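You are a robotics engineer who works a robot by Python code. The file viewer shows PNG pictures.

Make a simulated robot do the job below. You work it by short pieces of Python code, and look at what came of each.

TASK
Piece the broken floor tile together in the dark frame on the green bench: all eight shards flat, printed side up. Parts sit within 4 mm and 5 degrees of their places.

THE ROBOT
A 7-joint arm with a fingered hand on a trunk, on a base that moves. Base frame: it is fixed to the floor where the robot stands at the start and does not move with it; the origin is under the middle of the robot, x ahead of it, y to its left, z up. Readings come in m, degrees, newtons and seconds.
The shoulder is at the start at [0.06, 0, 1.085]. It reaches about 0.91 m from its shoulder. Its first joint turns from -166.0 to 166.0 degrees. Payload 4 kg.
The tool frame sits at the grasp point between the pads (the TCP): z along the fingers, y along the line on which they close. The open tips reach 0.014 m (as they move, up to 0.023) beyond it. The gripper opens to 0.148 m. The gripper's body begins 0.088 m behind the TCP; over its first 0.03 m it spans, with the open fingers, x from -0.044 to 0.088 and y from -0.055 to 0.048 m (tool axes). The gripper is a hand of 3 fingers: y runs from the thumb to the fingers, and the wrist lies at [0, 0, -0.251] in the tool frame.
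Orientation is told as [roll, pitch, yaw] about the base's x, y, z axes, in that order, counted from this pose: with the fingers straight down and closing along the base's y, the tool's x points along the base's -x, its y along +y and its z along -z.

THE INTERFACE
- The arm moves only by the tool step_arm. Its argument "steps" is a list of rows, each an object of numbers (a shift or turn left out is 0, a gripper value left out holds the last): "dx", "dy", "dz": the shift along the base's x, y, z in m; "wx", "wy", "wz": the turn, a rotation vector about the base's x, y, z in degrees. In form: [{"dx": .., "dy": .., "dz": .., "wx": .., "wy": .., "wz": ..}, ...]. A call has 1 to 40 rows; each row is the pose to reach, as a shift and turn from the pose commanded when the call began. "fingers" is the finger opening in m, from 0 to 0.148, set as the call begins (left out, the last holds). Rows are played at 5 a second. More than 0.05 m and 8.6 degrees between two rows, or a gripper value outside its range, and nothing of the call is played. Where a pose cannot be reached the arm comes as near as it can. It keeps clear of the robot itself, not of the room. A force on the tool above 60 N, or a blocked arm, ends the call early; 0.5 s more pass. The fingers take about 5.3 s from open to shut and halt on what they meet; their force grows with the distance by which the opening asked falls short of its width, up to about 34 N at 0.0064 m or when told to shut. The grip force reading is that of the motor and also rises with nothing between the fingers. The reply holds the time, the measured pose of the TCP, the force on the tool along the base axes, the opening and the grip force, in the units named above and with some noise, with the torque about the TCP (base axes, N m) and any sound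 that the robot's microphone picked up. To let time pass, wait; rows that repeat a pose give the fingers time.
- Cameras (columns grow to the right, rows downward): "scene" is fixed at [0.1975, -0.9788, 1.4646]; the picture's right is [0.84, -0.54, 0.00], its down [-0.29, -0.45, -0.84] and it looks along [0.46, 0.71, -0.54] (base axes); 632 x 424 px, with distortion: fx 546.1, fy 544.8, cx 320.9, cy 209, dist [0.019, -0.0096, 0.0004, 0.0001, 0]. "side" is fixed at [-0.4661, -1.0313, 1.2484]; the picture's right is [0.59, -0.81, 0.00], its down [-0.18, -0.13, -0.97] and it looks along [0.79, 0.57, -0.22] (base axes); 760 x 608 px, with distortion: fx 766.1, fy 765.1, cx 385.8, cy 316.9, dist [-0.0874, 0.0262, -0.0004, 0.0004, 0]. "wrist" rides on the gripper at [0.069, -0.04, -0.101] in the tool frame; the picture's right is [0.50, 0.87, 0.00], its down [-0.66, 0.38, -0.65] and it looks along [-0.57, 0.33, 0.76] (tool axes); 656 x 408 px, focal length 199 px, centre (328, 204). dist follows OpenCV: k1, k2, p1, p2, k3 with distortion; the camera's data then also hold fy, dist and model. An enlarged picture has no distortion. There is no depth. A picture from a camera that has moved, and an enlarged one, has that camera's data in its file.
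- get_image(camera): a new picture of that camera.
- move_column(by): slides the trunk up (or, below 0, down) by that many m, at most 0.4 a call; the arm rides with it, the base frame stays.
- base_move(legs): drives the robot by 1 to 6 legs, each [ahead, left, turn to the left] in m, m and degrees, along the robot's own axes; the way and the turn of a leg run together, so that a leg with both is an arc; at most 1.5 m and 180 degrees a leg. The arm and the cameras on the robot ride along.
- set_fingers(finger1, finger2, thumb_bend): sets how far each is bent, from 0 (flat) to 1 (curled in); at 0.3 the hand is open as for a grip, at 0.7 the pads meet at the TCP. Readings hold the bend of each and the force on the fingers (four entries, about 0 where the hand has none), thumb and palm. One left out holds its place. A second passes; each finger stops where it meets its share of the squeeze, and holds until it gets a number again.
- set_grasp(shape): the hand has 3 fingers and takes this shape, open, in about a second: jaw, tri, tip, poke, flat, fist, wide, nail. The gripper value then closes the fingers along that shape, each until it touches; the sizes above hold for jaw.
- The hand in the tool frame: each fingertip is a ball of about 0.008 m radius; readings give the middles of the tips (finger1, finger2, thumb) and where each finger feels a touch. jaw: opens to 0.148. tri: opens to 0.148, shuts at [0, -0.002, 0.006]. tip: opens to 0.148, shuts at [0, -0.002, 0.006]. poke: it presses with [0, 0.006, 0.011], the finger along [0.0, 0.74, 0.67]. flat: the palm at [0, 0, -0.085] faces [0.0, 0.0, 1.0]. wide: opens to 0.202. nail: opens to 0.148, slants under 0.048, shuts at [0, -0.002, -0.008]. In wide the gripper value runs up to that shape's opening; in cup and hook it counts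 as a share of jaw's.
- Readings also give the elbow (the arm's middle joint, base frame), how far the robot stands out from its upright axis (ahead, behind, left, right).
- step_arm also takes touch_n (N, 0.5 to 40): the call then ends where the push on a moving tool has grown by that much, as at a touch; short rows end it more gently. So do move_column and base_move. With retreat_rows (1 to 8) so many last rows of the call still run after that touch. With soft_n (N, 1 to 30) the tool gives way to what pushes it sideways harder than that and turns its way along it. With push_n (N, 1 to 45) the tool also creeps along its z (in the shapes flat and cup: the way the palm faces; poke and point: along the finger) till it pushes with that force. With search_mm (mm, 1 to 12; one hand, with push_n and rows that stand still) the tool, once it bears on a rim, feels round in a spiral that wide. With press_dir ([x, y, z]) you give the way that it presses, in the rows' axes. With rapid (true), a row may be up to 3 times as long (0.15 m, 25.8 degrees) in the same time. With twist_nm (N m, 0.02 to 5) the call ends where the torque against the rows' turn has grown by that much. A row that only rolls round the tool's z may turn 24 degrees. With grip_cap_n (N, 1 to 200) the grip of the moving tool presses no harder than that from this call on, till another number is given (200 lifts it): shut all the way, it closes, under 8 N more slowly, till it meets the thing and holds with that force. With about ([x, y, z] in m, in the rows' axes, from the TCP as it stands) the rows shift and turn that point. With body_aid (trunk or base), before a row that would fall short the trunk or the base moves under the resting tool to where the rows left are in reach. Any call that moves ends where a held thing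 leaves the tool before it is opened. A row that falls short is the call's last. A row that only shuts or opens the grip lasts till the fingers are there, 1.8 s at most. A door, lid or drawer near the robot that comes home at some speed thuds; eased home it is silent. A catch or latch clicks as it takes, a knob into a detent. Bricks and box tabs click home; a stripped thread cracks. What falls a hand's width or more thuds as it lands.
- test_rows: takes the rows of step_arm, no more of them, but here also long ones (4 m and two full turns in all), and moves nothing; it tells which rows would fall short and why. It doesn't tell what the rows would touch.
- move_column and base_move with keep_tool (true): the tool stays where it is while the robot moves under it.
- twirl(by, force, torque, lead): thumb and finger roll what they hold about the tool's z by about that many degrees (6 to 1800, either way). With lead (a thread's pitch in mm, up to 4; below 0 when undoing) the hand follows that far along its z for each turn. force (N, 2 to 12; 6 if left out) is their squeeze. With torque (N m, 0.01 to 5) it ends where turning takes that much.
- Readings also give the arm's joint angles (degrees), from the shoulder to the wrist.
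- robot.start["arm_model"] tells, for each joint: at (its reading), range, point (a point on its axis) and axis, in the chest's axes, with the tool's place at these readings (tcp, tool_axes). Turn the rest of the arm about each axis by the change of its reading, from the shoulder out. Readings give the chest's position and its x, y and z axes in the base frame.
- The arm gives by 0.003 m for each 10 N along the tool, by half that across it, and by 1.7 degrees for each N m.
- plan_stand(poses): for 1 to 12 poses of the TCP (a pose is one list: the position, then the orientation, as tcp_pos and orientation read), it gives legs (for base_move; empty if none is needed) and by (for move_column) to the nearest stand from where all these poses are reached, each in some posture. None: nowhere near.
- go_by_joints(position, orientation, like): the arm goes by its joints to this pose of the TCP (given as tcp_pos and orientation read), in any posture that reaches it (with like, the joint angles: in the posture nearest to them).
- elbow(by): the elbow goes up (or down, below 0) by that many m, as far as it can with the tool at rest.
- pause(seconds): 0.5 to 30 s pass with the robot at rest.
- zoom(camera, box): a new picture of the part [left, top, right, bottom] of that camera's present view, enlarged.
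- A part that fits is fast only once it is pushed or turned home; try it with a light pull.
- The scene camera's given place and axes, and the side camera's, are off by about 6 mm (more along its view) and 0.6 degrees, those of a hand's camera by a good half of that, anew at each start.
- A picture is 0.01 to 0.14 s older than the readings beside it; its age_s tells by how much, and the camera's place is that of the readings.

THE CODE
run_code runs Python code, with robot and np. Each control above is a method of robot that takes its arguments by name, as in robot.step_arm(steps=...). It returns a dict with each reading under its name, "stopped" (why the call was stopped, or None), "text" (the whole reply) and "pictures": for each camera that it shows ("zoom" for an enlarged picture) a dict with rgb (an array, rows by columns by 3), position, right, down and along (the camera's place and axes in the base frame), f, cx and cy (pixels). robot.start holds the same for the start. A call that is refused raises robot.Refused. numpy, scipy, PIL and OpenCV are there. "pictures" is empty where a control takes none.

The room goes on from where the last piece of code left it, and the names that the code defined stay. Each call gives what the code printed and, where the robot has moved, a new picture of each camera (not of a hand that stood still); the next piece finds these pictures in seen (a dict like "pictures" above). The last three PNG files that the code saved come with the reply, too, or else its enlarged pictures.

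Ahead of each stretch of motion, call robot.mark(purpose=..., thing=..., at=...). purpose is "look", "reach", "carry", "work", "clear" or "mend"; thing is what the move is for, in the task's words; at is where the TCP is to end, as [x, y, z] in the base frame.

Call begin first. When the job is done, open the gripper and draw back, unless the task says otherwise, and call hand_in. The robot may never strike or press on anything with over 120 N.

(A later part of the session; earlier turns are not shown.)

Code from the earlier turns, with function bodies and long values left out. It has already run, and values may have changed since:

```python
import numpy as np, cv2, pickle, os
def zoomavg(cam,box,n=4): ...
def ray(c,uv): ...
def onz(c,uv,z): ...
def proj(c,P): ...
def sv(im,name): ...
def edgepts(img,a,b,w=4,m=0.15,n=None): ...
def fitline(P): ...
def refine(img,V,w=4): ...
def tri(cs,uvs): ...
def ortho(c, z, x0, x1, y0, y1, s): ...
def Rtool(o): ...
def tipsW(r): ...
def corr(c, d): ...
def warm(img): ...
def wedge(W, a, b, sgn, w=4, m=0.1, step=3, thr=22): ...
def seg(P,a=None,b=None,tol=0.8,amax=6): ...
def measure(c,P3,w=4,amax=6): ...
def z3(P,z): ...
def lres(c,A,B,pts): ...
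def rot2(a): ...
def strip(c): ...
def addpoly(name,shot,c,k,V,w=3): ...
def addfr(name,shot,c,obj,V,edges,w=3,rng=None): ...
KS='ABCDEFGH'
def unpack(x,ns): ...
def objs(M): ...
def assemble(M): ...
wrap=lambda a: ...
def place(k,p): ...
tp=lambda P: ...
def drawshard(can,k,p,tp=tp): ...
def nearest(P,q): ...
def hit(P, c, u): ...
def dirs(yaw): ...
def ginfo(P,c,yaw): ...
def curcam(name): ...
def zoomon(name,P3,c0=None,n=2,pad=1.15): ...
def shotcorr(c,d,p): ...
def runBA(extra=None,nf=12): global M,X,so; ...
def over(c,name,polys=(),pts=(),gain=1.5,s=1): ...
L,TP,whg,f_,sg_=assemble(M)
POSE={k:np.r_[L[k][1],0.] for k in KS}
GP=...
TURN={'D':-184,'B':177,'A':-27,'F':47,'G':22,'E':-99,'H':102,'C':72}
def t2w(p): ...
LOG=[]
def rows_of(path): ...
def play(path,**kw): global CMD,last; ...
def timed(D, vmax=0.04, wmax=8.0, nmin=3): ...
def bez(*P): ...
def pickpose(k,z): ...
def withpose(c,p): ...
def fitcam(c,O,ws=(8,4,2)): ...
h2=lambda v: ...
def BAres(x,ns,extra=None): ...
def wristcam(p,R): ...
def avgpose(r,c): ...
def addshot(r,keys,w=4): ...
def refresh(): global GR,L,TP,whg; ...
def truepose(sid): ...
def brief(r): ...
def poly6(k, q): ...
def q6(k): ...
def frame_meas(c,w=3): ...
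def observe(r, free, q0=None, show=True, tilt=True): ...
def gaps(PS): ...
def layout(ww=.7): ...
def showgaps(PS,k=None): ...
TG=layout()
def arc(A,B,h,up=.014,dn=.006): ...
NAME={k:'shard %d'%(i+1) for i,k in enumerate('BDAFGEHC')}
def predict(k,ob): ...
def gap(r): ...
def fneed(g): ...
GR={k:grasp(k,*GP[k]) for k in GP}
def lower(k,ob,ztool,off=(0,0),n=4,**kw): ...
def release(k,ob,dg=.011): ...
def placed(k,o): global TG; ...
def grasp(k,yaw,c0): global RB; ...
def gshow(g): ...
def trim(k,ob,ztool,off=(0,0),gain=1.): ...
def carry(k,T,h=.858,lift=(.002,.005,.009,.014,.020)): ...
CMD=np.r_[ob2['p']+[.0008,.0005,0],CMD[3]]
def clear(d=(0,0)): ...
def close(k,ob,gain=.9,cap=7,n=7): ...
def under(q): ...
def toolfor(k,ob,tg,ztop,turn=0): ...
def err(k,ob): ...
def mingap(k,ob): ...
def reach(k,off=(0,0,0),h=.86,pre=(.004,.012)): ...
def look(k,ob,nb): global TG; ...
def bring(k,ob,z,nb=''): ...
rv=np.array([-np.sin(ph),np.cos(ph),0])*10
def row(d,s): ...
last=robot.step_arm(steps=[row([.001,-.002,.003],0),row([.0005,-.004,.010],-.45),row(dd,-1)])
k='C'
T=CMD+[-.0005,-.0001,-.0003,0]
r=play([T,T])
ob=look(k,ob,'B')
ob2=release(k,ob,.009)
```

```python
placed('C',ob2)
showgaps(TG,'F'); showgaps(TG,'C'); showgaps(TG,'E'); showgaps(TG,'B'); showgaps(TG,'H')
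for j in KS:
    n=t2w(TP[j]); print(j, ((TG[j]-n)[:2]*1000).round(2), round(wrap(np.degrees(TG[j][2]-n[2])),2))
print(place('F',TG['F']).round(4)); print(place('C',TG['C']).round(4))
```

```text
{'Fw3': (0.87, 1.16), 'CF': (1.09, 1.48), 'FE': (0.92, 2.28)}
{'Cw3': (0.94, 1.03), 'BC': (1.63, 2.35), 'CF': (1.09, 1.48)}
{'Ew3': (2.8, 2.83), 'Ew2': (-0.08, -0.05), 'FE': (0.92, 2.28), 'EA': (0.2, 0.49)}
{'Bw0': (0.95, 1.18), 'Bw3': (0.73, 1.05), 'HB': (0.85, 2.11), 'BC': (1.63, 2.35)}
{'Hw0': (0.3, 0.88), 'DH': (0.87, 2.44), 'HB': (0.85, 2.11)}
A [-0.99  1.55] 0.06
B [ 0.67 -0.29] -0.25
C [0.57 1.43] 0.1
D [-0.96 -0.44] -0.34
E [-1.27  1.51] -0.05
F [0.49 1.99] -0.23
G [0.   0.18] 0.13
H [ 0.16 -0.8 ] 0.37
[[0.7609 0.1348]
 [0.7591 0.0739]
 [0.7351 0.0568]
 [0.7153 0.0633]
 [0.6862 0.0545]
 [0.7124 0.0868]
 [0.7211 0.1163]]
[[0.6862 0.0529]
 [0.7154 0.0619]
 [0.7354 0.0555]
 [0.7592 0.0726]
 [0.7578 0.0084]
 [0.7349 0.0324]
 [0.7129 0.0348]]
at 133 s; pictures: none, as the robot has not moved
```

```python
sav={j:POSE[j].copy() for j in 'BC'}
for dC,dB in (((0,-.0018),(0,0)),((0,-.0026),(0,-.0008)),((.0006,-.0026),(0,-.0008)),((-.0006,-.0022),(0,-.0008))):
    POSE['C']=sav['C']+np.r_[dC,0];POSE['B']=sav['B']+np.r_[dB,0];P_=layout();print(dC);showgaps(P_,'F');showgaps(P_,'C')
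for j in 'BC': POSE[j]=sav[j].copy()
tips=np.array(last['fingertips']);W=ob2['p']+tips@ob2['R'].T;print(W.round(4))
print([nearest(place(j,POSE[j]),W[0,:2]) for j in 'CE'])
# how the earlier nudge of E went
for i,(c,r) in enumerate(LOG[-22:]): print(i,c.round(4),r['t'],r['tcp_pos'],r['orientation'],r['contact_force'],r['finger_gap'],r['stopped'])
print(rv)
```

```text
(0, -0.0018)
{'Fw3': (1.3, 1.41), 'CF': (1.79, 2.15), 'FE': (1.71, 2.22)}
{'Cw3': (0.9, 0.99), 'BC': (0.14, 0.66), 'CF': (1.79, 2.15)}
(0, -0.0026)
{'Fw3': (1.48, 1.51), 'CF': (2.09, 2.44), 'FE': (2.08, 2.38)}
{'Cw3': (0.88, 0.97), 'BC': (0.14, 0.66), 'CF': (2.09, 2.44)}
(0.0006, -0.0026)
{'Fw3': (1.44, 1.45), 'CF': (1.98, 2.68), 'FE': (2.04, 2.42)}
{'Cw3': (0.28, 0.37), 'BC': (0.48, 1.1), 'CF': (1.98, 2.68)}
(-0.0006, -0.0022)
{'Fw3': (1.43, 1.58), 'CF': (1.85, 2.26), 'FE': (1.82, 2.11)}
{'Cw3': (1.49, 1.58), 'BC': (0.13, 0.89), 'CF': (1.85, 2.26)}
[[0.7311 0.0664 0.8263]
 [0.7691 0.0395 0.8269]
 [0.7281 0.0209 0.8273]]
[(np.float64(0.009036751163563676), np.int64(1), array([0.7283, 0.0578]), np.float64(0.007419310009889982), np.float64(0.011348071359042108)), (np.float64(0.0289936073173075), np.int64(2), array([0.7085, 0.0846]), np.float64(0.002454254708398748), np.float64(0.029097295947285606))]
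0 [ 0.6764 -0.0472  0.8328 -3.0528] 82.9 [0.6776, -0.0449, 0.8328] [0.1, 0.1, -3.2] [0.1, 1.4, -0.4] 0.0567 None
1 [ 0.805  -0.3848  0.8188  0.    ] 87.4 [0.8053, -0.3834, 0.8188] [0.0, 0.2, 0.1] [0.8, -0.2, 2.2] 0.0574 None
2 [ 0.8051 -0.3851  0.8184 -0.0754] 88.9 [0.8059, -0.383, 0.8177] [-0.1, -0.1, 0.2] [-0.1, 0.2, 2.6] 0.0451 None
3 [ 0.6208  0.0609  0.8389 21.4622] 94.0 [0.6211, 0.061, 0.8364] [0.3, -0.1, 21.2] [0.3, 0.2, -1.4] 0.0437 None
4 [ 0.6206  0.0617  0.8352 22.4474] 95.0 [0.6216, 0.0628, 0.8318] [-0.2, -0.4, 22.2] [0.3, -0.7, -0.8] 0.0437 None
5 [ 0.6198  0.0621  0.8348 22.4474] 95.5 [0.6215, 0.0632, 0.8325] [-0.2, -0.4, 22.2] [0.9, -0.1, -0.6] 0.0437 None
6 [ 0.6194  0.0618  0.8345 22.4474] 96.0 [0.6204, 0.0626, 0.8322] [-0.2, -0.4, 22.2] [0.2, 0.0, -0.1] 0.0437 None
7 [ 0.6194  0.0618  0.8345 22.4474] 97.4 [0.6204, 0.0625, 0.8323] [-0.2, -0.4, 22.2] [0.5, -0.5, 0.3] 0.0516 None
8 [ 0.6434 -0.3906  0.8192 26.    ] 102.3 [0.6445, -0.3891, 0.8187] [0.2, 0.0, 25.9] [0.4, 0.5, 2.4] 0.0625 None
9 [ 0.6432 -0.3908  0.8186 26.2437] 103.8 [0.643, -0.3896, 0.8178] [0.1, 0.0, 26.3] [1.2, 1.7, 4.5] 0.0496 None
10 [  0.699    0.1248   0.8393 -72.6142] 109.1 [0.699, 0.1267, 0.8391] [0.0, -0.1, -72.6] [0.1, -0.2, -1.0] 0.0495 None
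11 [  0.7006   0.1247   0.8339 -72.483 ] 110.2 [0.7001, 0.1259, 0.833] [0.1, -0.1, -72.6] [0.6, 0.3, -0.7] 0.0495 None
12 [  0.7002   0.1239   0.8335 -72.483 ] 110.8 [0.7011, 0.1252, 0.8324] [0.0, 0.0, -72.6] [0.4, 0.7, -1.4] 0.0495 None
13 [  0.7002   0.1239   0.8335 -72.483 ] 112.0 [0.7012, 0.1253, 0.8321] [0.1, -0.1, -72.6] [-0.4, -0.3, 0.2] 0.0579 None
14 [  0.6996   0.1368   0.8338 -72.483 ] 115.1 [0.7016, 0.1387, 0.8337] [-3.4, 9.3, -72.9] [0.6, -0.1, 0.0] 0.0597 None
15 [   0.5118   -0.5117    0.8196 -106.5   ] 121.4 [0.5132, -0.5116, 0.8189] [-0.2, -0.2, -106.7] [-0.1, 0.3, 0.5] 0.0414 None
16 [   0.5114   -0.512     0.8187 -106.2718] 123.1 [0.5123, -0.5113, 0.8179] [-0.2, -0.2, -106.1] [-0.5, -0.4, 4.3] 0.0292 None
17 [  0.7435   0.043    0.8391 -34.7437] 128.9 [0.7441, 0.0447, 0.8375] [0.2, 0.0, -34.8] [-0.5, -0.2, 0.3] 0.0293 None
18 [  0.7438   0.0417   0.8348 -35.1136] 130.1 [0.7447, 0.0421, 0.8333] [0.1, 0.0, -35.3] [-1.3, 0.7, -0.2] 0.0293 None
19 [  0.7438   0.0422   0.8341 -35.1136] 130.5 [0.7458, 0.0439, 0.832] [0.1, 0.0, -35.3] [-0.1, 0.7, 0.7] 0.0293 None
20 [  0.7433   0.0421   0.8338 -35.1136] 131.0 [0.743, 0.0426, 0.8318] [0.1, 0.0, -35.3] [0.8, -0.2, -0.2] 0.0293 None
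21 [  0.7433   0.0421   0.8338 -35.1136] 132.5 [0.7431, 0.0425, 0.8322] [0.0, 0.0, -35.3] [1.5, 1.4, 0.5] 0.0381 None
[8.1915 5.7358 0.    ]
at 133 s; pictures: none, as the robot has not moved
```

```python
from scipy.spatial.transform import Rotation as Rot
u=dirs(CMD[3])[0]; rv=10*np.array([-u[1],u[0],0.])
ball=W[0]+np.r_[u*.0033,0]; rel=ob2['p']-ball
def tcpd(s,db): return Rot.from_rotvec(np.radians(rv*s)).apply(rel)-rel+np.array(db)
D1=tcpd(1,(.0035,-.0012,-.0053))
rows=[row(tcpd(.4,(.001,0,-.0005)),.4),row(tcpd(.8,(.0028,0,-.003)),.8),row(D1,1),row(D1,1)]
print(rv,D1,robot.test_rows(steps=rows)['text'].split('\n')[0])
robot.mark(purpose='work',thing=NAME['C'],at=[float(v) for v in ob2['p']+D1+[0,-.0055,0]])
last=r=robot.step_arm(steps=rows,touch_n=4); brief(r)
o3=observe(r,['C','B'])
W3=o3['p']+np.array(r['fingertips'])@o3['R'].T;print(W3.round(4))
```

```text
[-9.0714 -4.2082  0.    ] [ 0.0028  0.0002 -0.0002] every row is in reach
{'stopped': None, 't': 133.7, 'tcp_pos': [0.7463, 0.0414, 0.8334], 'orientation': [-4.9, -8.9, -34.8], 'contact_force': [1.2, -0.4, 0.5], 'finger_gap': 0.0392, 'gripper_force': 0.0, 'finger forces': [0.1, 0.0, 0.0, 0.1, 0.0, 0.1], 'fingertips': [[0.0234, 0.013, 0.0064], [-0.0232, 0.013, 0.0058], [-0.0002, -0.0279, 0.006]]} [  0.7433   0.0421   0.8338 -35.1136] []
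tool [0.7446 0.0419 0.8334] [ -4.82  -8.91 -35.  ] -CMD mm [ 1.3  -0.22 -0.44] -read [-1.99  0.67 -0.33] sd [0.04 0.04 0.05] edges {'scene': 14, 'side': 6, 'wrist': 41} res px [0.18 0.54 1.33]
  C [0.7333 0.0447 0.8169] [-0.26  0.03 71.91] sd [0.06 0.05 0.05] in tool mm [13.28 -3.   14.95] turn to tool 106.91
  B [ 0.7261 -0.0168  0.8168] [  -0.11   -0.01 -183.5 ] sd [0.05 0.05 0.05] in tool mm [-15.73 -56.9   24.19] turn to tool -148.5
[[0.7337 0.0647 0.8224]
 [0.7714 0.0384 0.8302]
 [0.729  0.0183 0.8298]]
at 134 s; pictures: scene, wrist, side, obs.png
```

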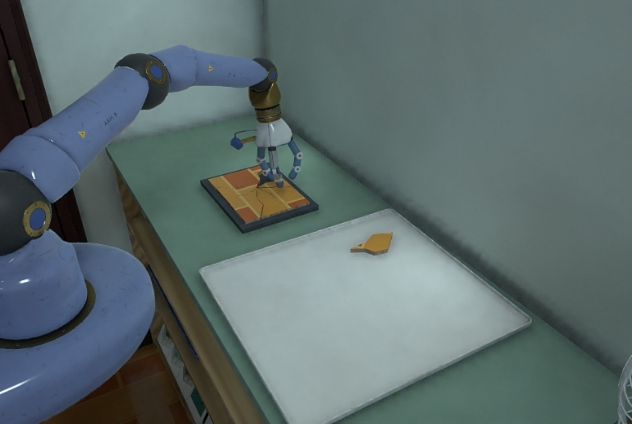

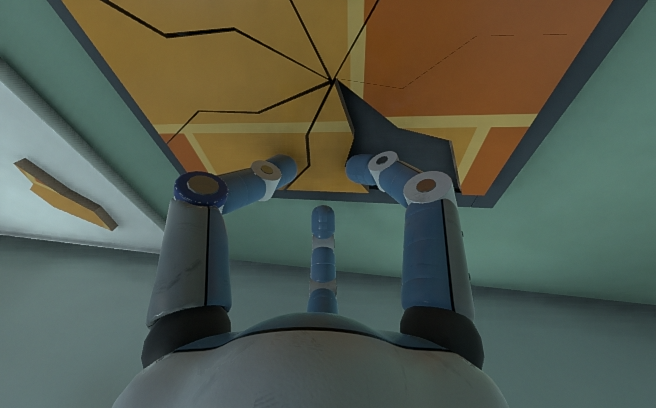

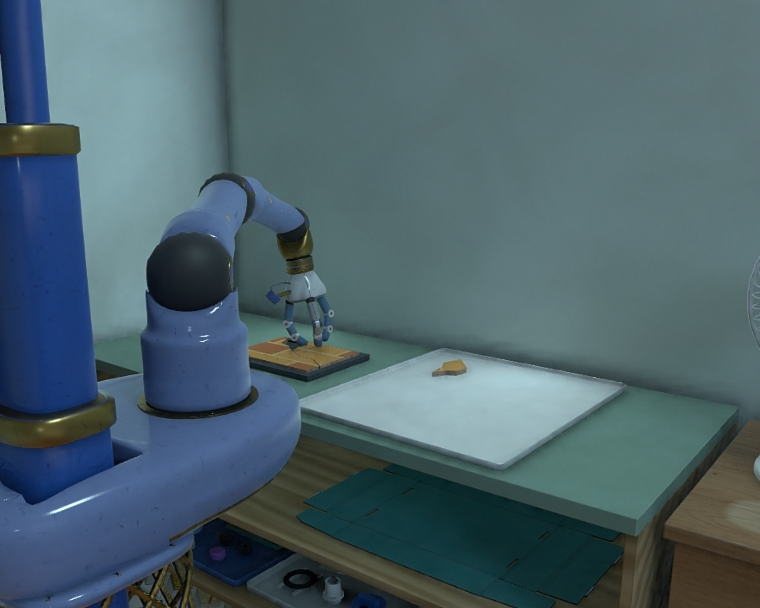

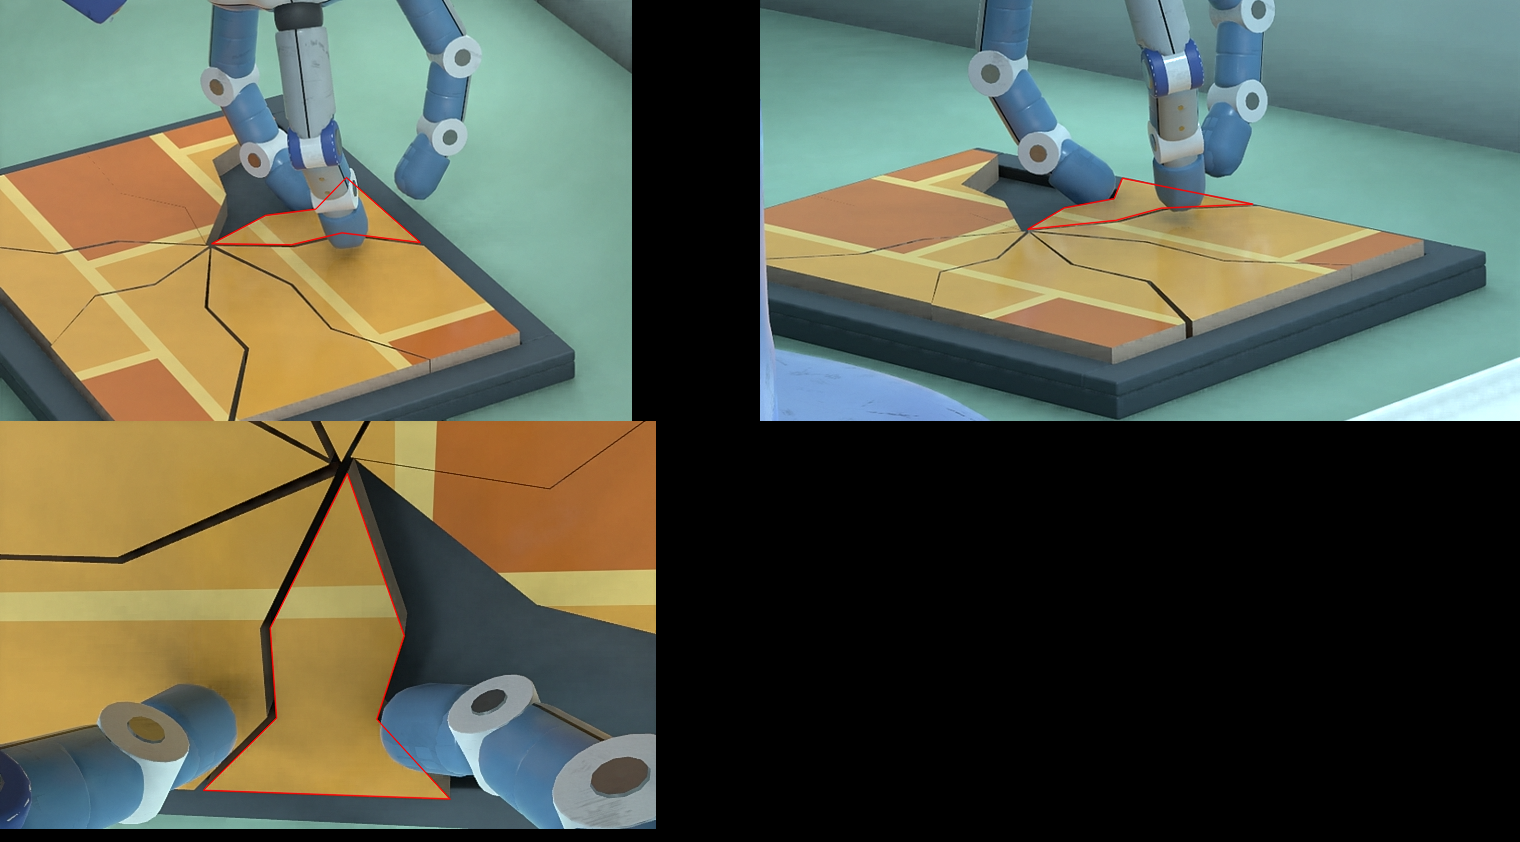

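```python
rows=[row(d,0) for d in [(.0003,-.001,-.001),(.0006,-.002,-.0016),(.0006,-.003,-.0016),(.0006,-.004,-.0016),(.0006,-.005,-.0016),(.0006,-.0058,-.0016),(.0006,-.0058,-.0016)]]
D2=np.array([.0006,-.0058,-.0016])
last=r=robot.step_arm(steps=rows,touch_n=3); brief(r)
q0={j:o3['q'][j].copy() for j in 'CB'};q0['C'][1]-=.002
o4=observe(r,['C','B'],q0)
W4=o4['p']+np.array(r['fingertips'])@o4['R'].T;print(W4.round(4))
for j in 'CB': print(j,((o4['q'][j]-o3['q'][j])*[1000,1000,1000,57.3,57.3,57.3]).round(2))
```

```text
{'stopped': None, 't': 135.3, 'tcp_pos': [0.7467, 0.0377, 0.8305], 'orientation': [-4.9, -8.9, -34.8], 'contact_force': [0.0, 0.7, -0.5], 'finger_gap': 0.0394, 'gripper_force': 0.0, 'finger forces': [0.7, 0.1, 0.0, 0.1, 0.1, 0.0], 'fingertips': [[0.0229, 0.0143, 0.0057], [-0.0232, 0.013, 0.0058], [-0.0002, -0.0279, 0.006]]} [  0.7433   0.0421   0.8338 -35.1136] ['touch: [[0.0179, 0.0105, 0.0086], -, -]']
tool [0.7454 0.0375 0.8308] [ -4.77  -8.87 -34.97] -CMD mm [ 2.07 -4.64 -3.  ] -read [-1.59  0.61  0.51] sd [0.04 0.04 0.05] edges {'scene': 8, 'side': 5, 'wrist': 35} res px [0.13 0.44 1.28]
  C [0.7341 0.0422 0.8168] [-0.06  0.05 71.72] sd [0.09 0.06 0.06] in tool mm [14.02 -1.59 12.23] turn to tool 106.69
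  B [ 0.7261 -0.0169  0.8169] [   0.09    0.04 -183.38] sd [0.05 0.07 0.07] in tool mm [-13.04 -54.14  20.71] turn to tool -148.4
[[0.7356 0.0611 0.8205]
 [0.7722 0.034  0.8276]
 [0.7298 0.0139 0.8273]]
C [ 0.77 -2.43 -0.11  0.2   0.02 -0.2 ]
B [-0.05 -0.1   0.16  0.21  0.05  0.12]
at 135 s; pictures: scene, wrist, side, obs.png
```

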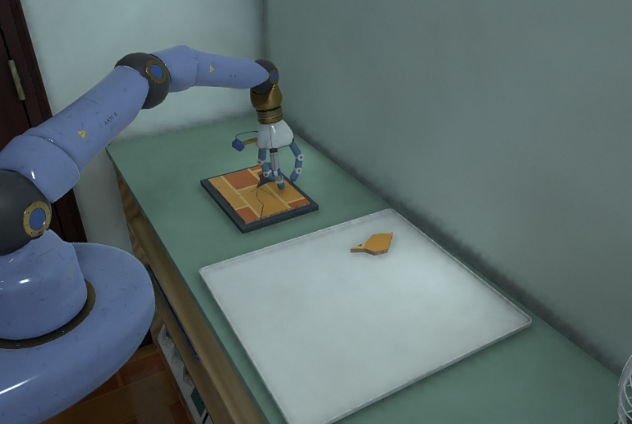

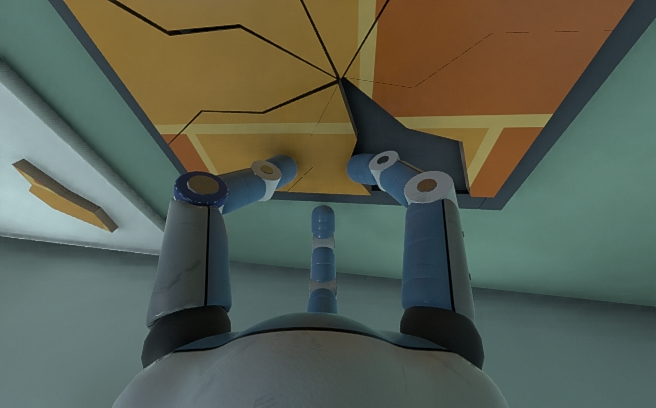

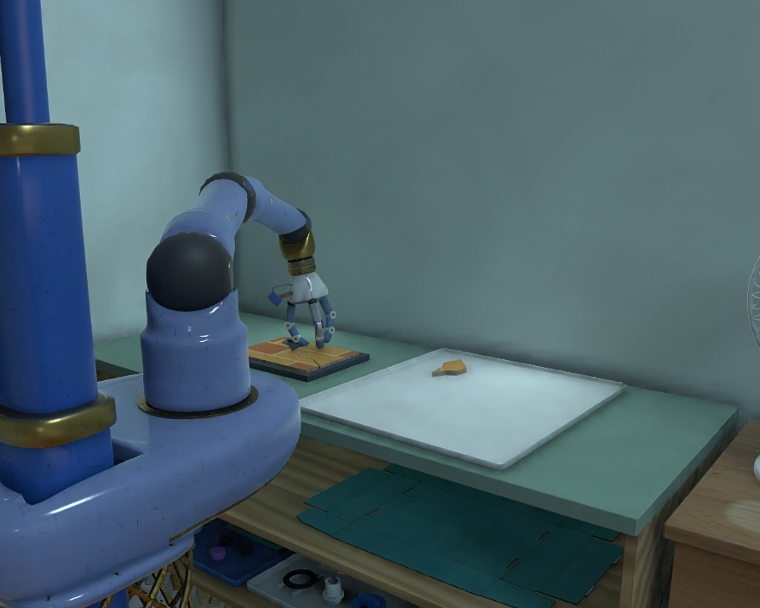

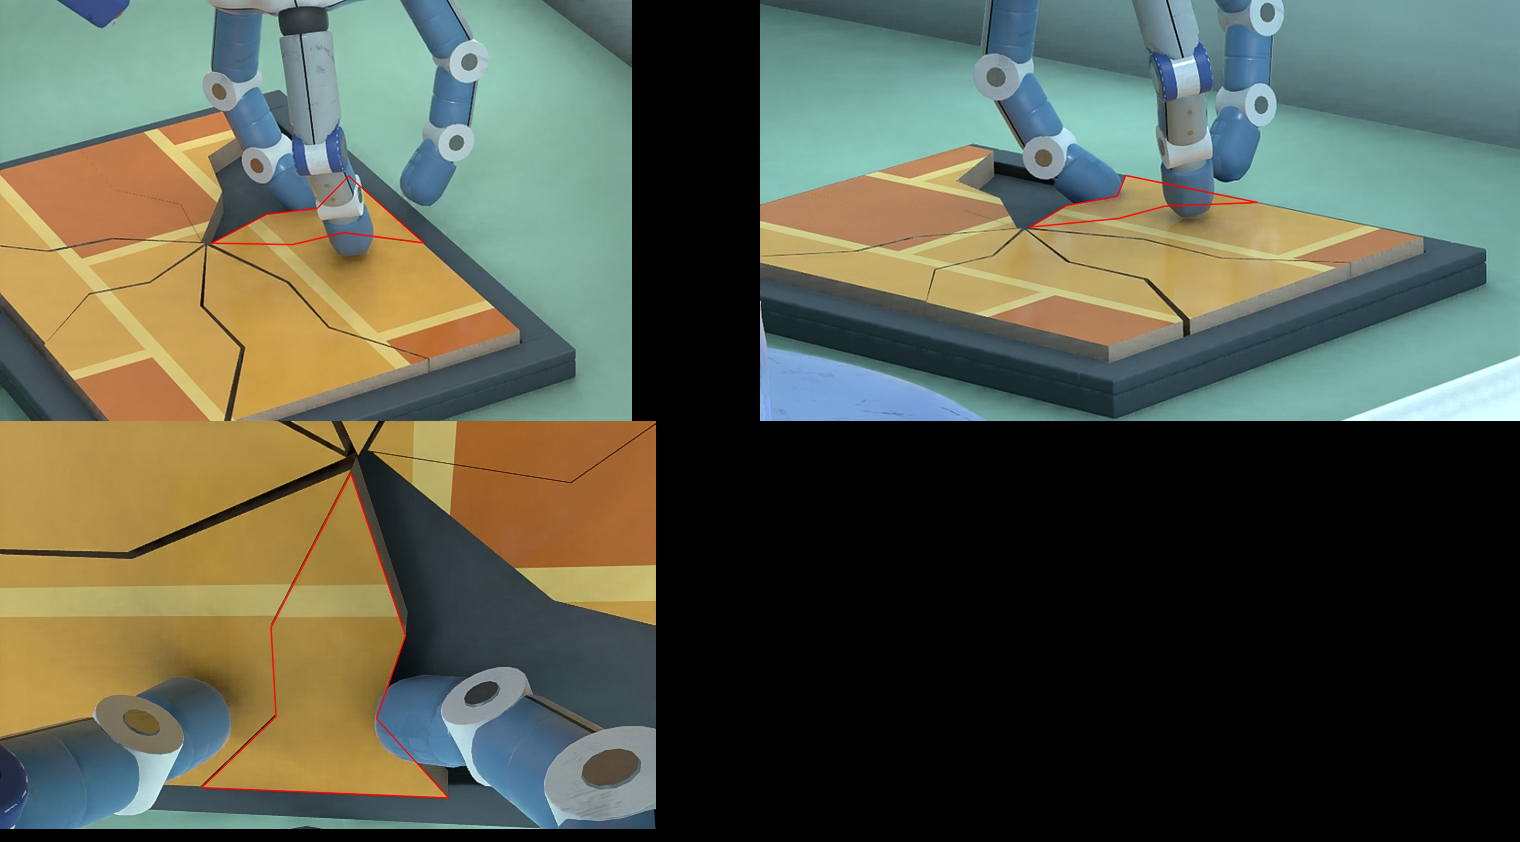

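```python
placed('C',o4); POSE['B']=(POSE['B']+o4['q']['B'][[0,1,5]])/2; TG=layout(); showgaps(TG,'F'); showgaps(TG,'C')
CMD[:3]+=D1+D2; CMD[2]-=.001; print(CMD)
RBS=[.0062,.0058,.0068]; k='F'; GP[k]=(-60,(-4,-5)); GR[k]=grasp(k,*GP[k]); gshow(GR[k])
print(POSE['F'],pickpose('F',.8194),TURN['F'],np.degrees(TG['F'][2]-POSE['F'][2]))
```

```text
{'Fw3': (1.39, 1.4), 'CF': (1.91, 2.86), 'FE': (1.94, 2.35)}
{'Cw3': (0.12, 0.23), 'BC': (0.01, 0.69), 'CF': (1.91, 2.86)}
[  0.7468   0.0366   0.8311 -35.1136]
   -60 [-4.9 -5.3] 32.0 35.4 [5. 0. 2.] [ 26. -19.  -5.] [13. 19.  5.] [0.45 0.34 0.22] 7
[ 0.7935 -0.2759  0.    ] [  0.7887  -0.2812   0.8194 -60.    ] 47 407.39939077636546
at 135 s; pictures: none, as the robot has not moved
```

```python
g=GR[k];T=pickpose(k,.8194)-np.r_[-.0003,.0008,.0001,0];ro=g['r9']+.004
pre=[CMD+[0,.003,.002,0],CMD+[0,.004,.009,0],CMD+[0,.002,.018,0]]
path=np.array(pre+list(timed(arc(pre[-1],T+[0,0,.014,0],.862,.003,.004),vmax=.04,wmax=6))+[T+[0,0,d,0] for d in(.009,.0045,.0015,0,0)])
S=np.clip((np.arange(len(path))-1)/6,0,1);rows=[]
for q,s in zip(path,S):
    w=(Rot.from_euler('z',q[3]-CMD[3],degrees=True)*Rot.from_rotvec(np.radians(-s*rv))).as_rotvec(degrees=True)
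    rows.append(dict(zip(('dx','dy','dz','wx','wy','wz'),map(float,np.r_[q[:3]-CMD[:3],w]))))
t=robot.test_rows(steps=rows)['text'];print(len(rows),t.split('\n')[0]);assert 'every row is in reach' in t
robot.mark(purpose='reach',thing=NAME[k],at=[float(v) for v in T[:3]])
last=r=robot.step_arm(steps=rows,fingers=gap(ro),grip_cap_n=200)
if r['stopped'] is None: CMD=path[-1].copy()
LOG.append((CMD.copy(),{a:b for a,b in r.items() if a!='pictures'}))
brief(r); ob=observe(last,[k])
```

```text
20 every row is in reach
{'stopped': None, 't': 139.4, 'tcp_pos': [0.7895, -0.2822, 0.8196], 'orientation': [0.0, -0.1, -60.0], 'contact_force': [0.0, 0.5, 2.7], 'finger_gap': 0.0632, 'gripper_force': 0.1, 'finger forces': [1.5, 0.1, 0.1, 0.0, 0.1, 0.1], 'fingertips': [[0.0346, 0.02, 0.0058], [-0.0346, 0.0205, 0.0058], [0.0007, -0.0393, 0.0056]]} [  0.789   -0.282    0.8193 -60.    ] ['touch: [[0.0352, 0.0189, 0.0149], -, -]']
tool [ 0.7885 -0.2815  0.8192] [ -0.02  -0.13 -60.  ] -CMD mm [-0.5   0.5  -0.09] -read [-0.54  1.55  0.29] sd [0.17 0.13 0.16] edges {'scene': 5, 'side': 6, 'wrist': 7} res px [0.05 0.14 0.35]
  F [ 0.7937 -0.2758  0.8128] [0.   0.01 0.05] sd [0.15 0.11 0.09] in tool mm [2.36 7.38 6.43] turn to tool 60.05
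at 139 s; pictures: scene, wrist, side, obs.png
```

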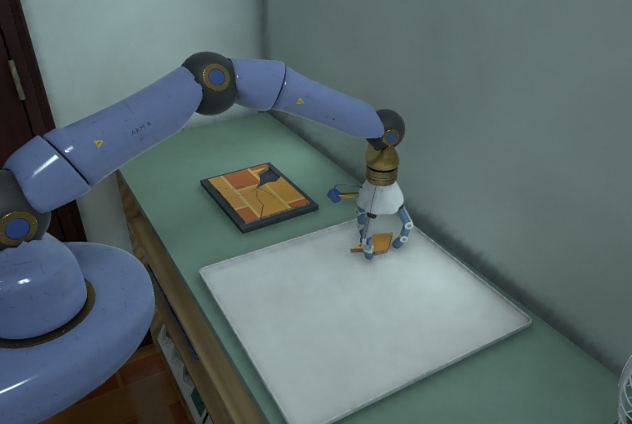

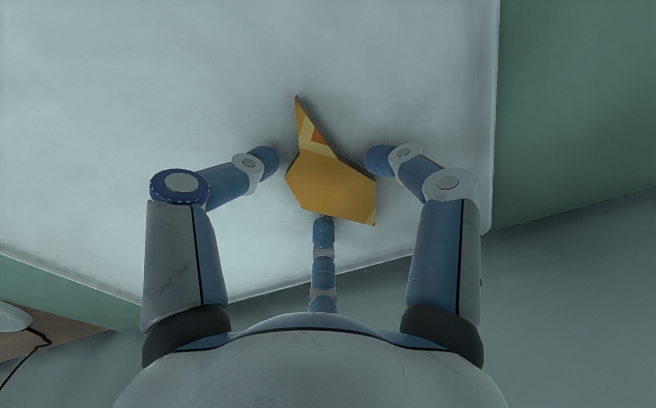

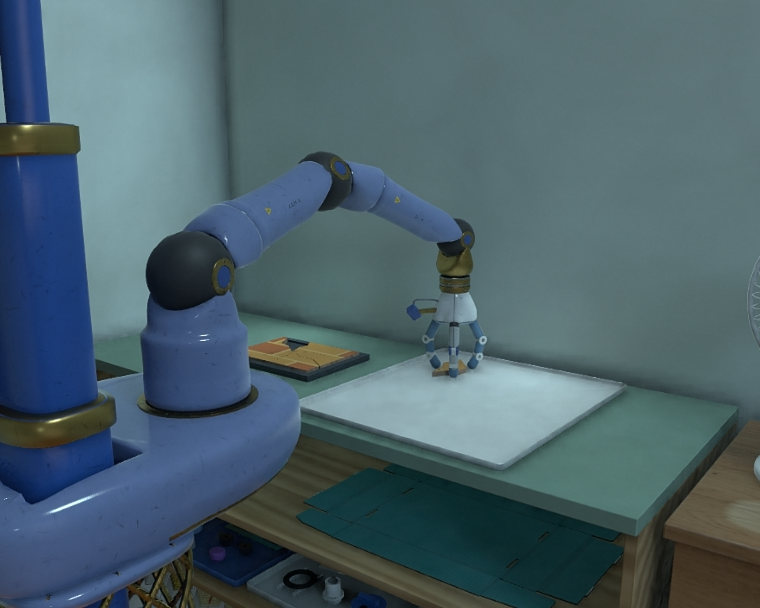

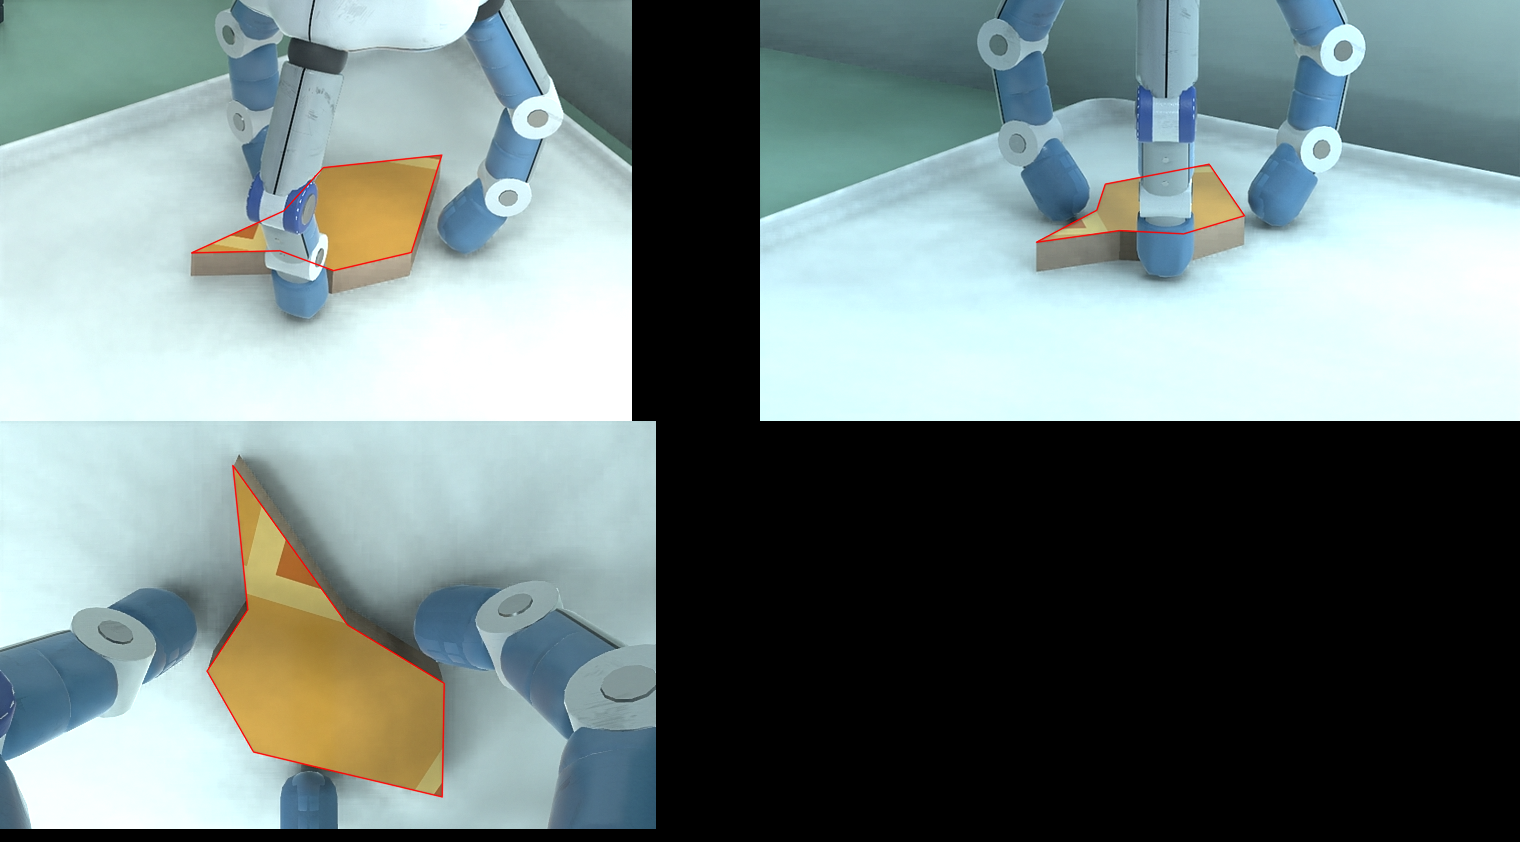

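```python
ob['p'][2]-=.0003; ob=close(k,ob,gain=.6)
```

```text
[ 0.0001  0.0002 -0.0008  0.0037]
{'stopped': None, 't': 141.8, 'tcp_pos': [0.7897, -0.2804, 0.8192], 'orientation': [0.0, 0.0, -60.0], 'contact_force': [-0.3, 0.1, 2.4], 'finger_gap': 0.0501, 'gripper_force': 7.3, 'finger forces': [7.2, 5.9, 0.1, 0.0, 4.9, 0.0], 'fingertips': [[0.0277, 0.0152, 0.0056], [-0.0282, 0.0155, 0.005], [-0.0006, -0.0309, 0.0051]]} [  0.7891  -0.2819   0.8185 -59.9963] ['touch: [[0.0231, 0.0149, 0.0082], [-0.0219, 0.0151, 0.006], [0.0001, -0.0259, 0.006]]']
[0.04, 0.07, 2.97]
tool [ 0.7885 -0.2812  0.8183] [ -0.02  -0.08 -59.99] -CMD mm [-0.54  0.62 -0.2 ] -read [-1.08  0.63 -0.23] sd [0.18 0.13 0.17] edges {'scene': 5, 'side': 5, 'wrist': 7} res px [0.07 0.19 0.37]
  F [ 0.7937 -0.2758  0.8128] [0.03 0.03 0.64] sd [0.16 0.12 0.09] in tool mm [2.14 7.22 5.5 ] turn to tool 60.63
at 142 s; pictures: scene, wrist, side, obs.png
```

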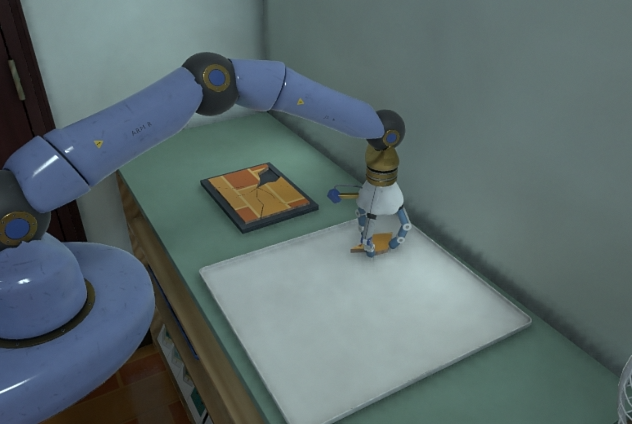

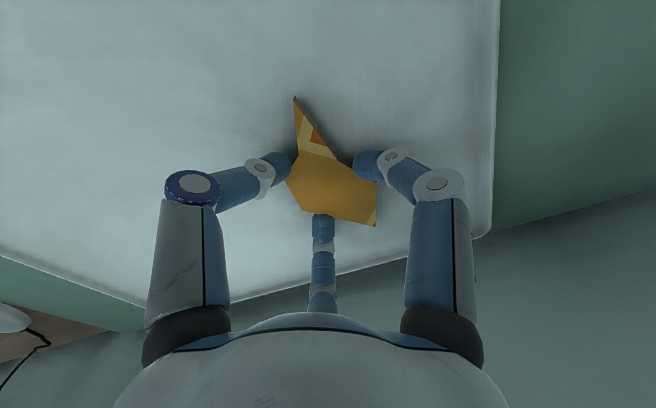

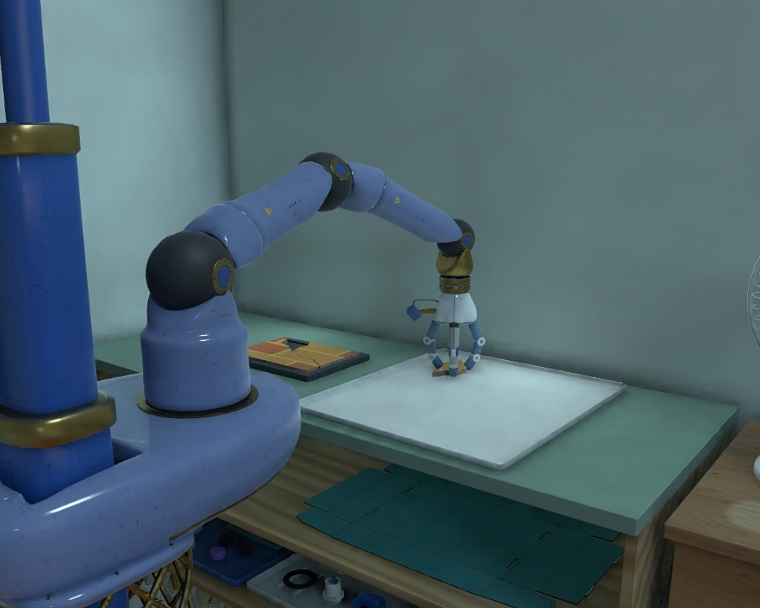

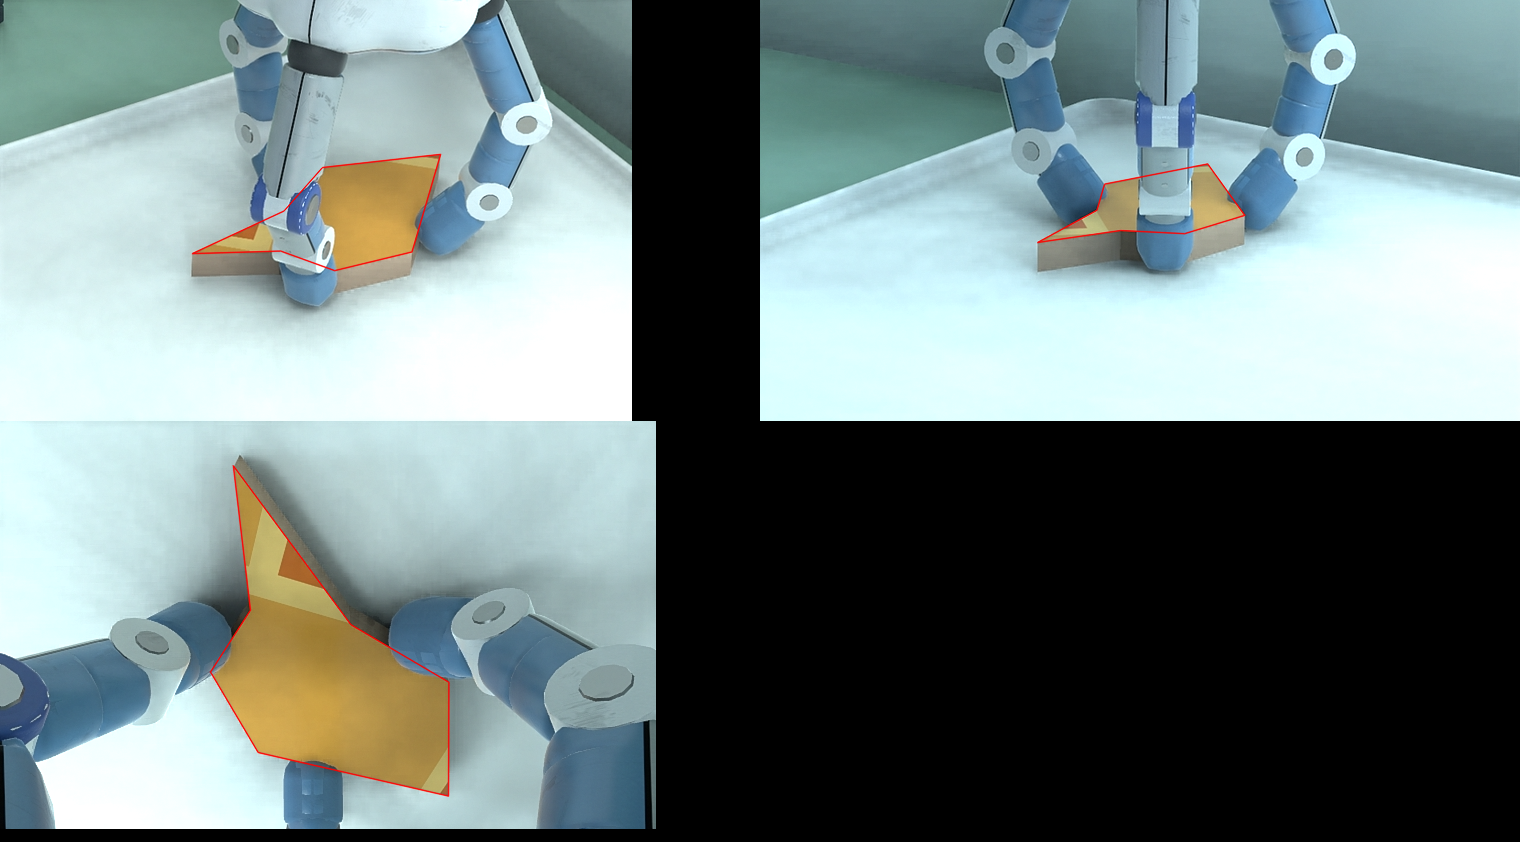

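```python
ob=bring(k,ob,.8330,'CE')
```

```text
[  0.7346   0.0819   0.8388 -13.2351]
22 every row is in reach
{'stopped': None, 't': 146.5, 'tcp_pos': [0.7362, 0.0824, 0.8376], 'orientation': [0.1, 0.1, -13.3], 'contact_force': [0.2, 0.8, -0.3], 'finger_gap': 0.0482, 'gripper_force': 7.5, 'finger forces': [5.9, 6.3, 0.0, 0.0, 4.2, 0.1], 'fingertips': [[0.0284, 0.0157, 0.0062], [-0.028, 0.0162, 0.0058], [-0.0006, -0.0309, 0.0051]]} [  0.7346   0.0819   0.8388 -13.2351] ['touch: [[0.0219, 0.0158, 0.0054], [-0.0214, 0.015, 0.0063], [-0.001, -0.0248, 0.0046]]']
tool [0.7342 0.0819 0.8369] [ -0.03   0.13 -13.38] -CMD mm [-0.44 -0.02 -1.93] -read [-1.91 -0.39 -0.27] sd [0.06 0.06 0.07] edges {'scene': 8, 'side': 9, 'wrist': 32} res px [0.12 0.5  1.31]
  F [0.7339 0.0899 0.8309] [-0.41  0.63 46.87] sd [0.08 0.08 0.07] in tool mm [2.11 7.7  5.94] turn to tool 60.26
  C [0.7339 0.0423 0.8169] [-0.11 -0.06 71.71] sd [0.09 0.08 0.06] in tool mm [ -8.95 -38.55  20.02] turn to tool 85.09
  E [0.7067 0.1211 0.8168] [  0.24   0.13 -99.27] sd [0.2  0.15 0.23] in tool mm [35.79 31.75 20.15] turn to tool -85.89
  off target mm [-0.13  0.6 ] deg -0.53 corner z [830.3 830.8 831.2 831.3 831.7 831.2 830.9]
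{'Fw3': (1.1, 1.67), 'CF': (2.3, 3.55), 'FE': (1.26, 2.07)}
at 147 s; pictures: scene, wrist, side, obs.png
```

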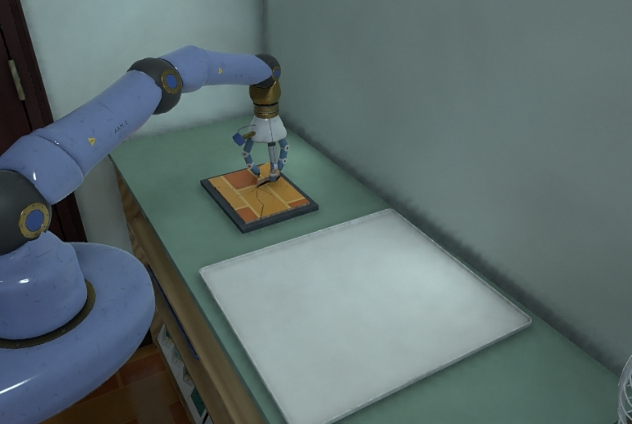

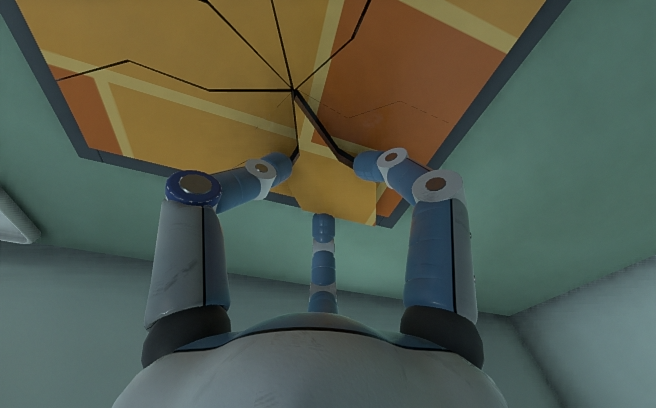

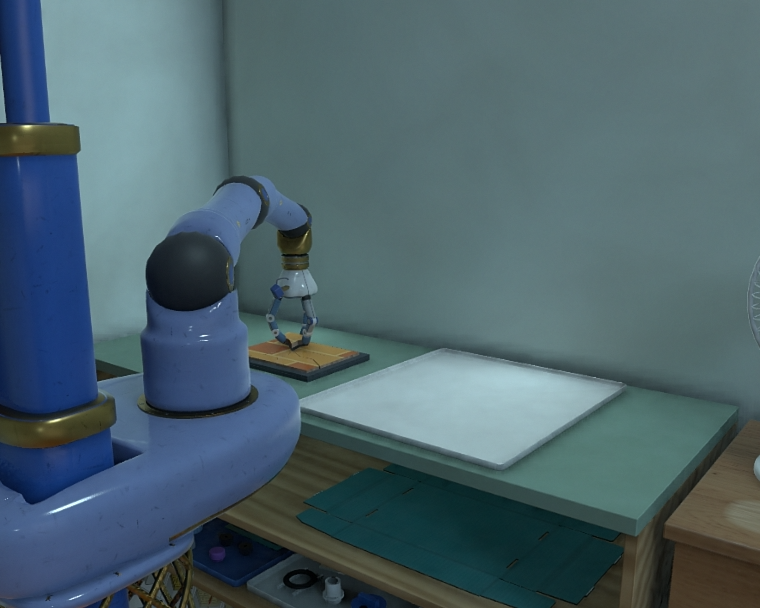

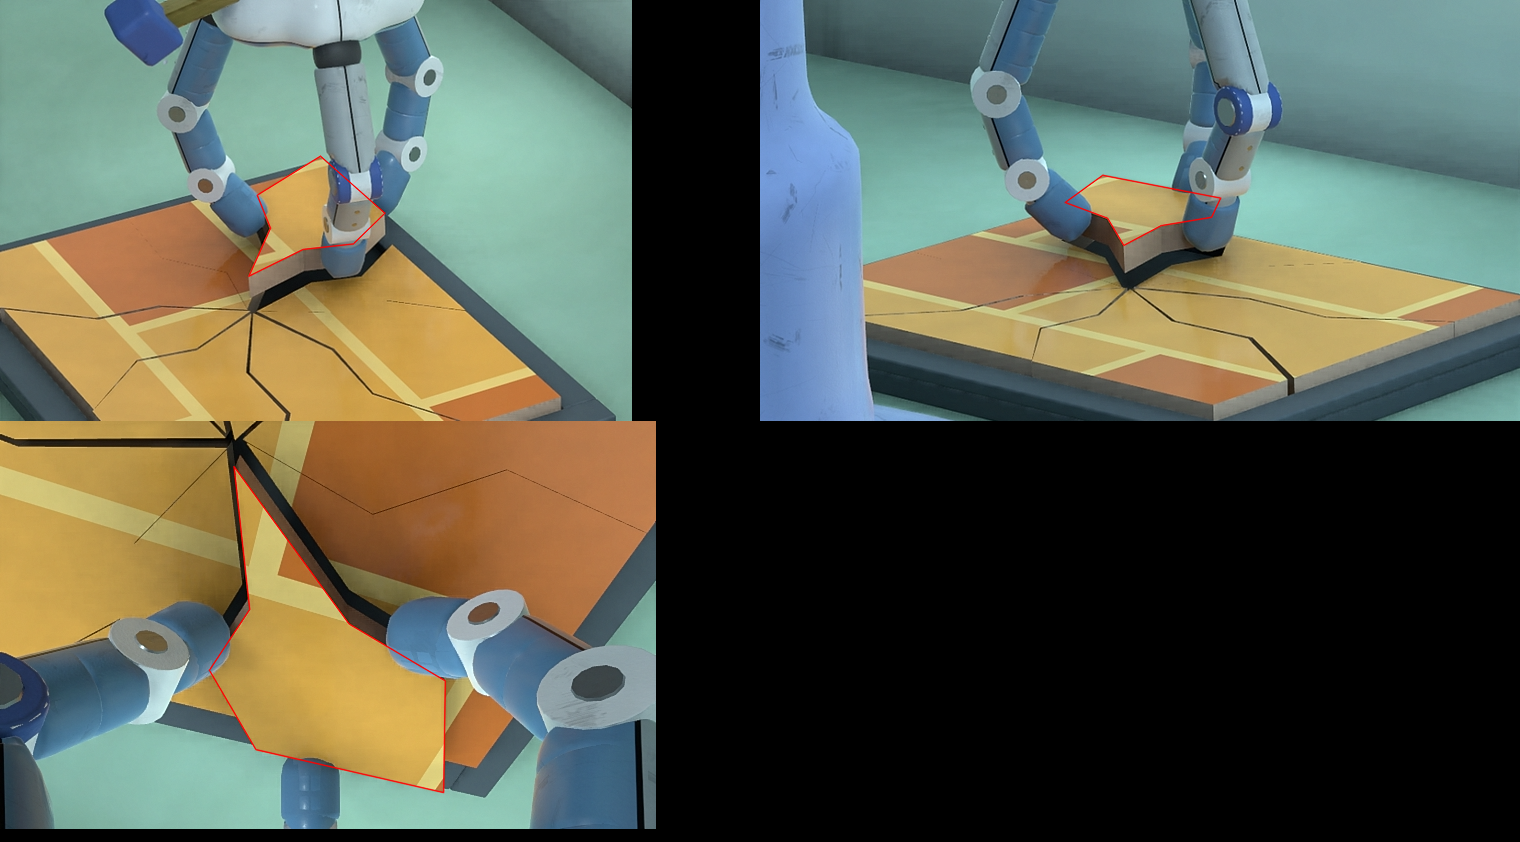

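```python
lower(k,ob,.8327,(-.0002,.0002),n=3); ob=look(k,ob,'CE')
```

```text
{'stopped': None, 't': 147.4, 'tcp_pos': [0.7352, 0.0825, 0.8332], 'orientation': [-0.1, -0.3, -12.7], 'contact_force': [0.2, 0.4, -1.1], 'finger_gap': 0.0482, 'gripper_force': 6.6, 'finger forces': [6.1, 6.3, 0.0, 0.1, 3.9, 0.0], 'fingertips': [[0.0284, 0.0157, 0.0062], [-0.0266, 0.0159, 0.0059], [-0.0006, -0.0309, 0.0051]]} [  0.7346   0.0815   0.8346 -12.709 ] ['touch: [[0.0225, 0.0158, 0.0061], [-0.0212, 0.0159, 0.0059], [-0.0007, -0.0245, 0.005]]']
tool [0.7339 0.0811 0.8332] [ -0.18  -0.37 -12.91] -CMD mm [-0.72 -0.39 -1.47] -read [-1.35 -1.11  0.19] sd [0.06 0.06 0.08] edges {'scene': 7, 'side': 7, 'wrist': 32} res px [0.1  0.49 1.32]
  F [0.7336 0.0892 0.8273] [-0.76  0.02 47.56] sd [0.07 0.08 0.07] in tool mm [2.17 7.8  5.82] turn to tool 60.47
  C [0.734  0.0423 0.8169] [ 0.02 -0.05 71.75] sd [0.1  0.1  0.07] in tool mm [ -8.63 -37.79  16.46] turn to tool 84.66
  E [0.7067 0.1211 0.817 ] [ -0.26   0.02 -99.34] sd [0.39 0.16 0.62] in tool mm [35.63 32.95 15.8 ] turn to tool -86.43
  off target mm [-0.35 -0.14] deg 0.17 corner z [826.7 827.5 827.7 827.7 827.8 827.3 827. ]
{'Fw3': (1.68, 1.84), 'CF': (1.64, 2.84), 'FE': (1.75, 2.32)}
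at 147 s; pictures: scene, wrist, side, obs.png
```

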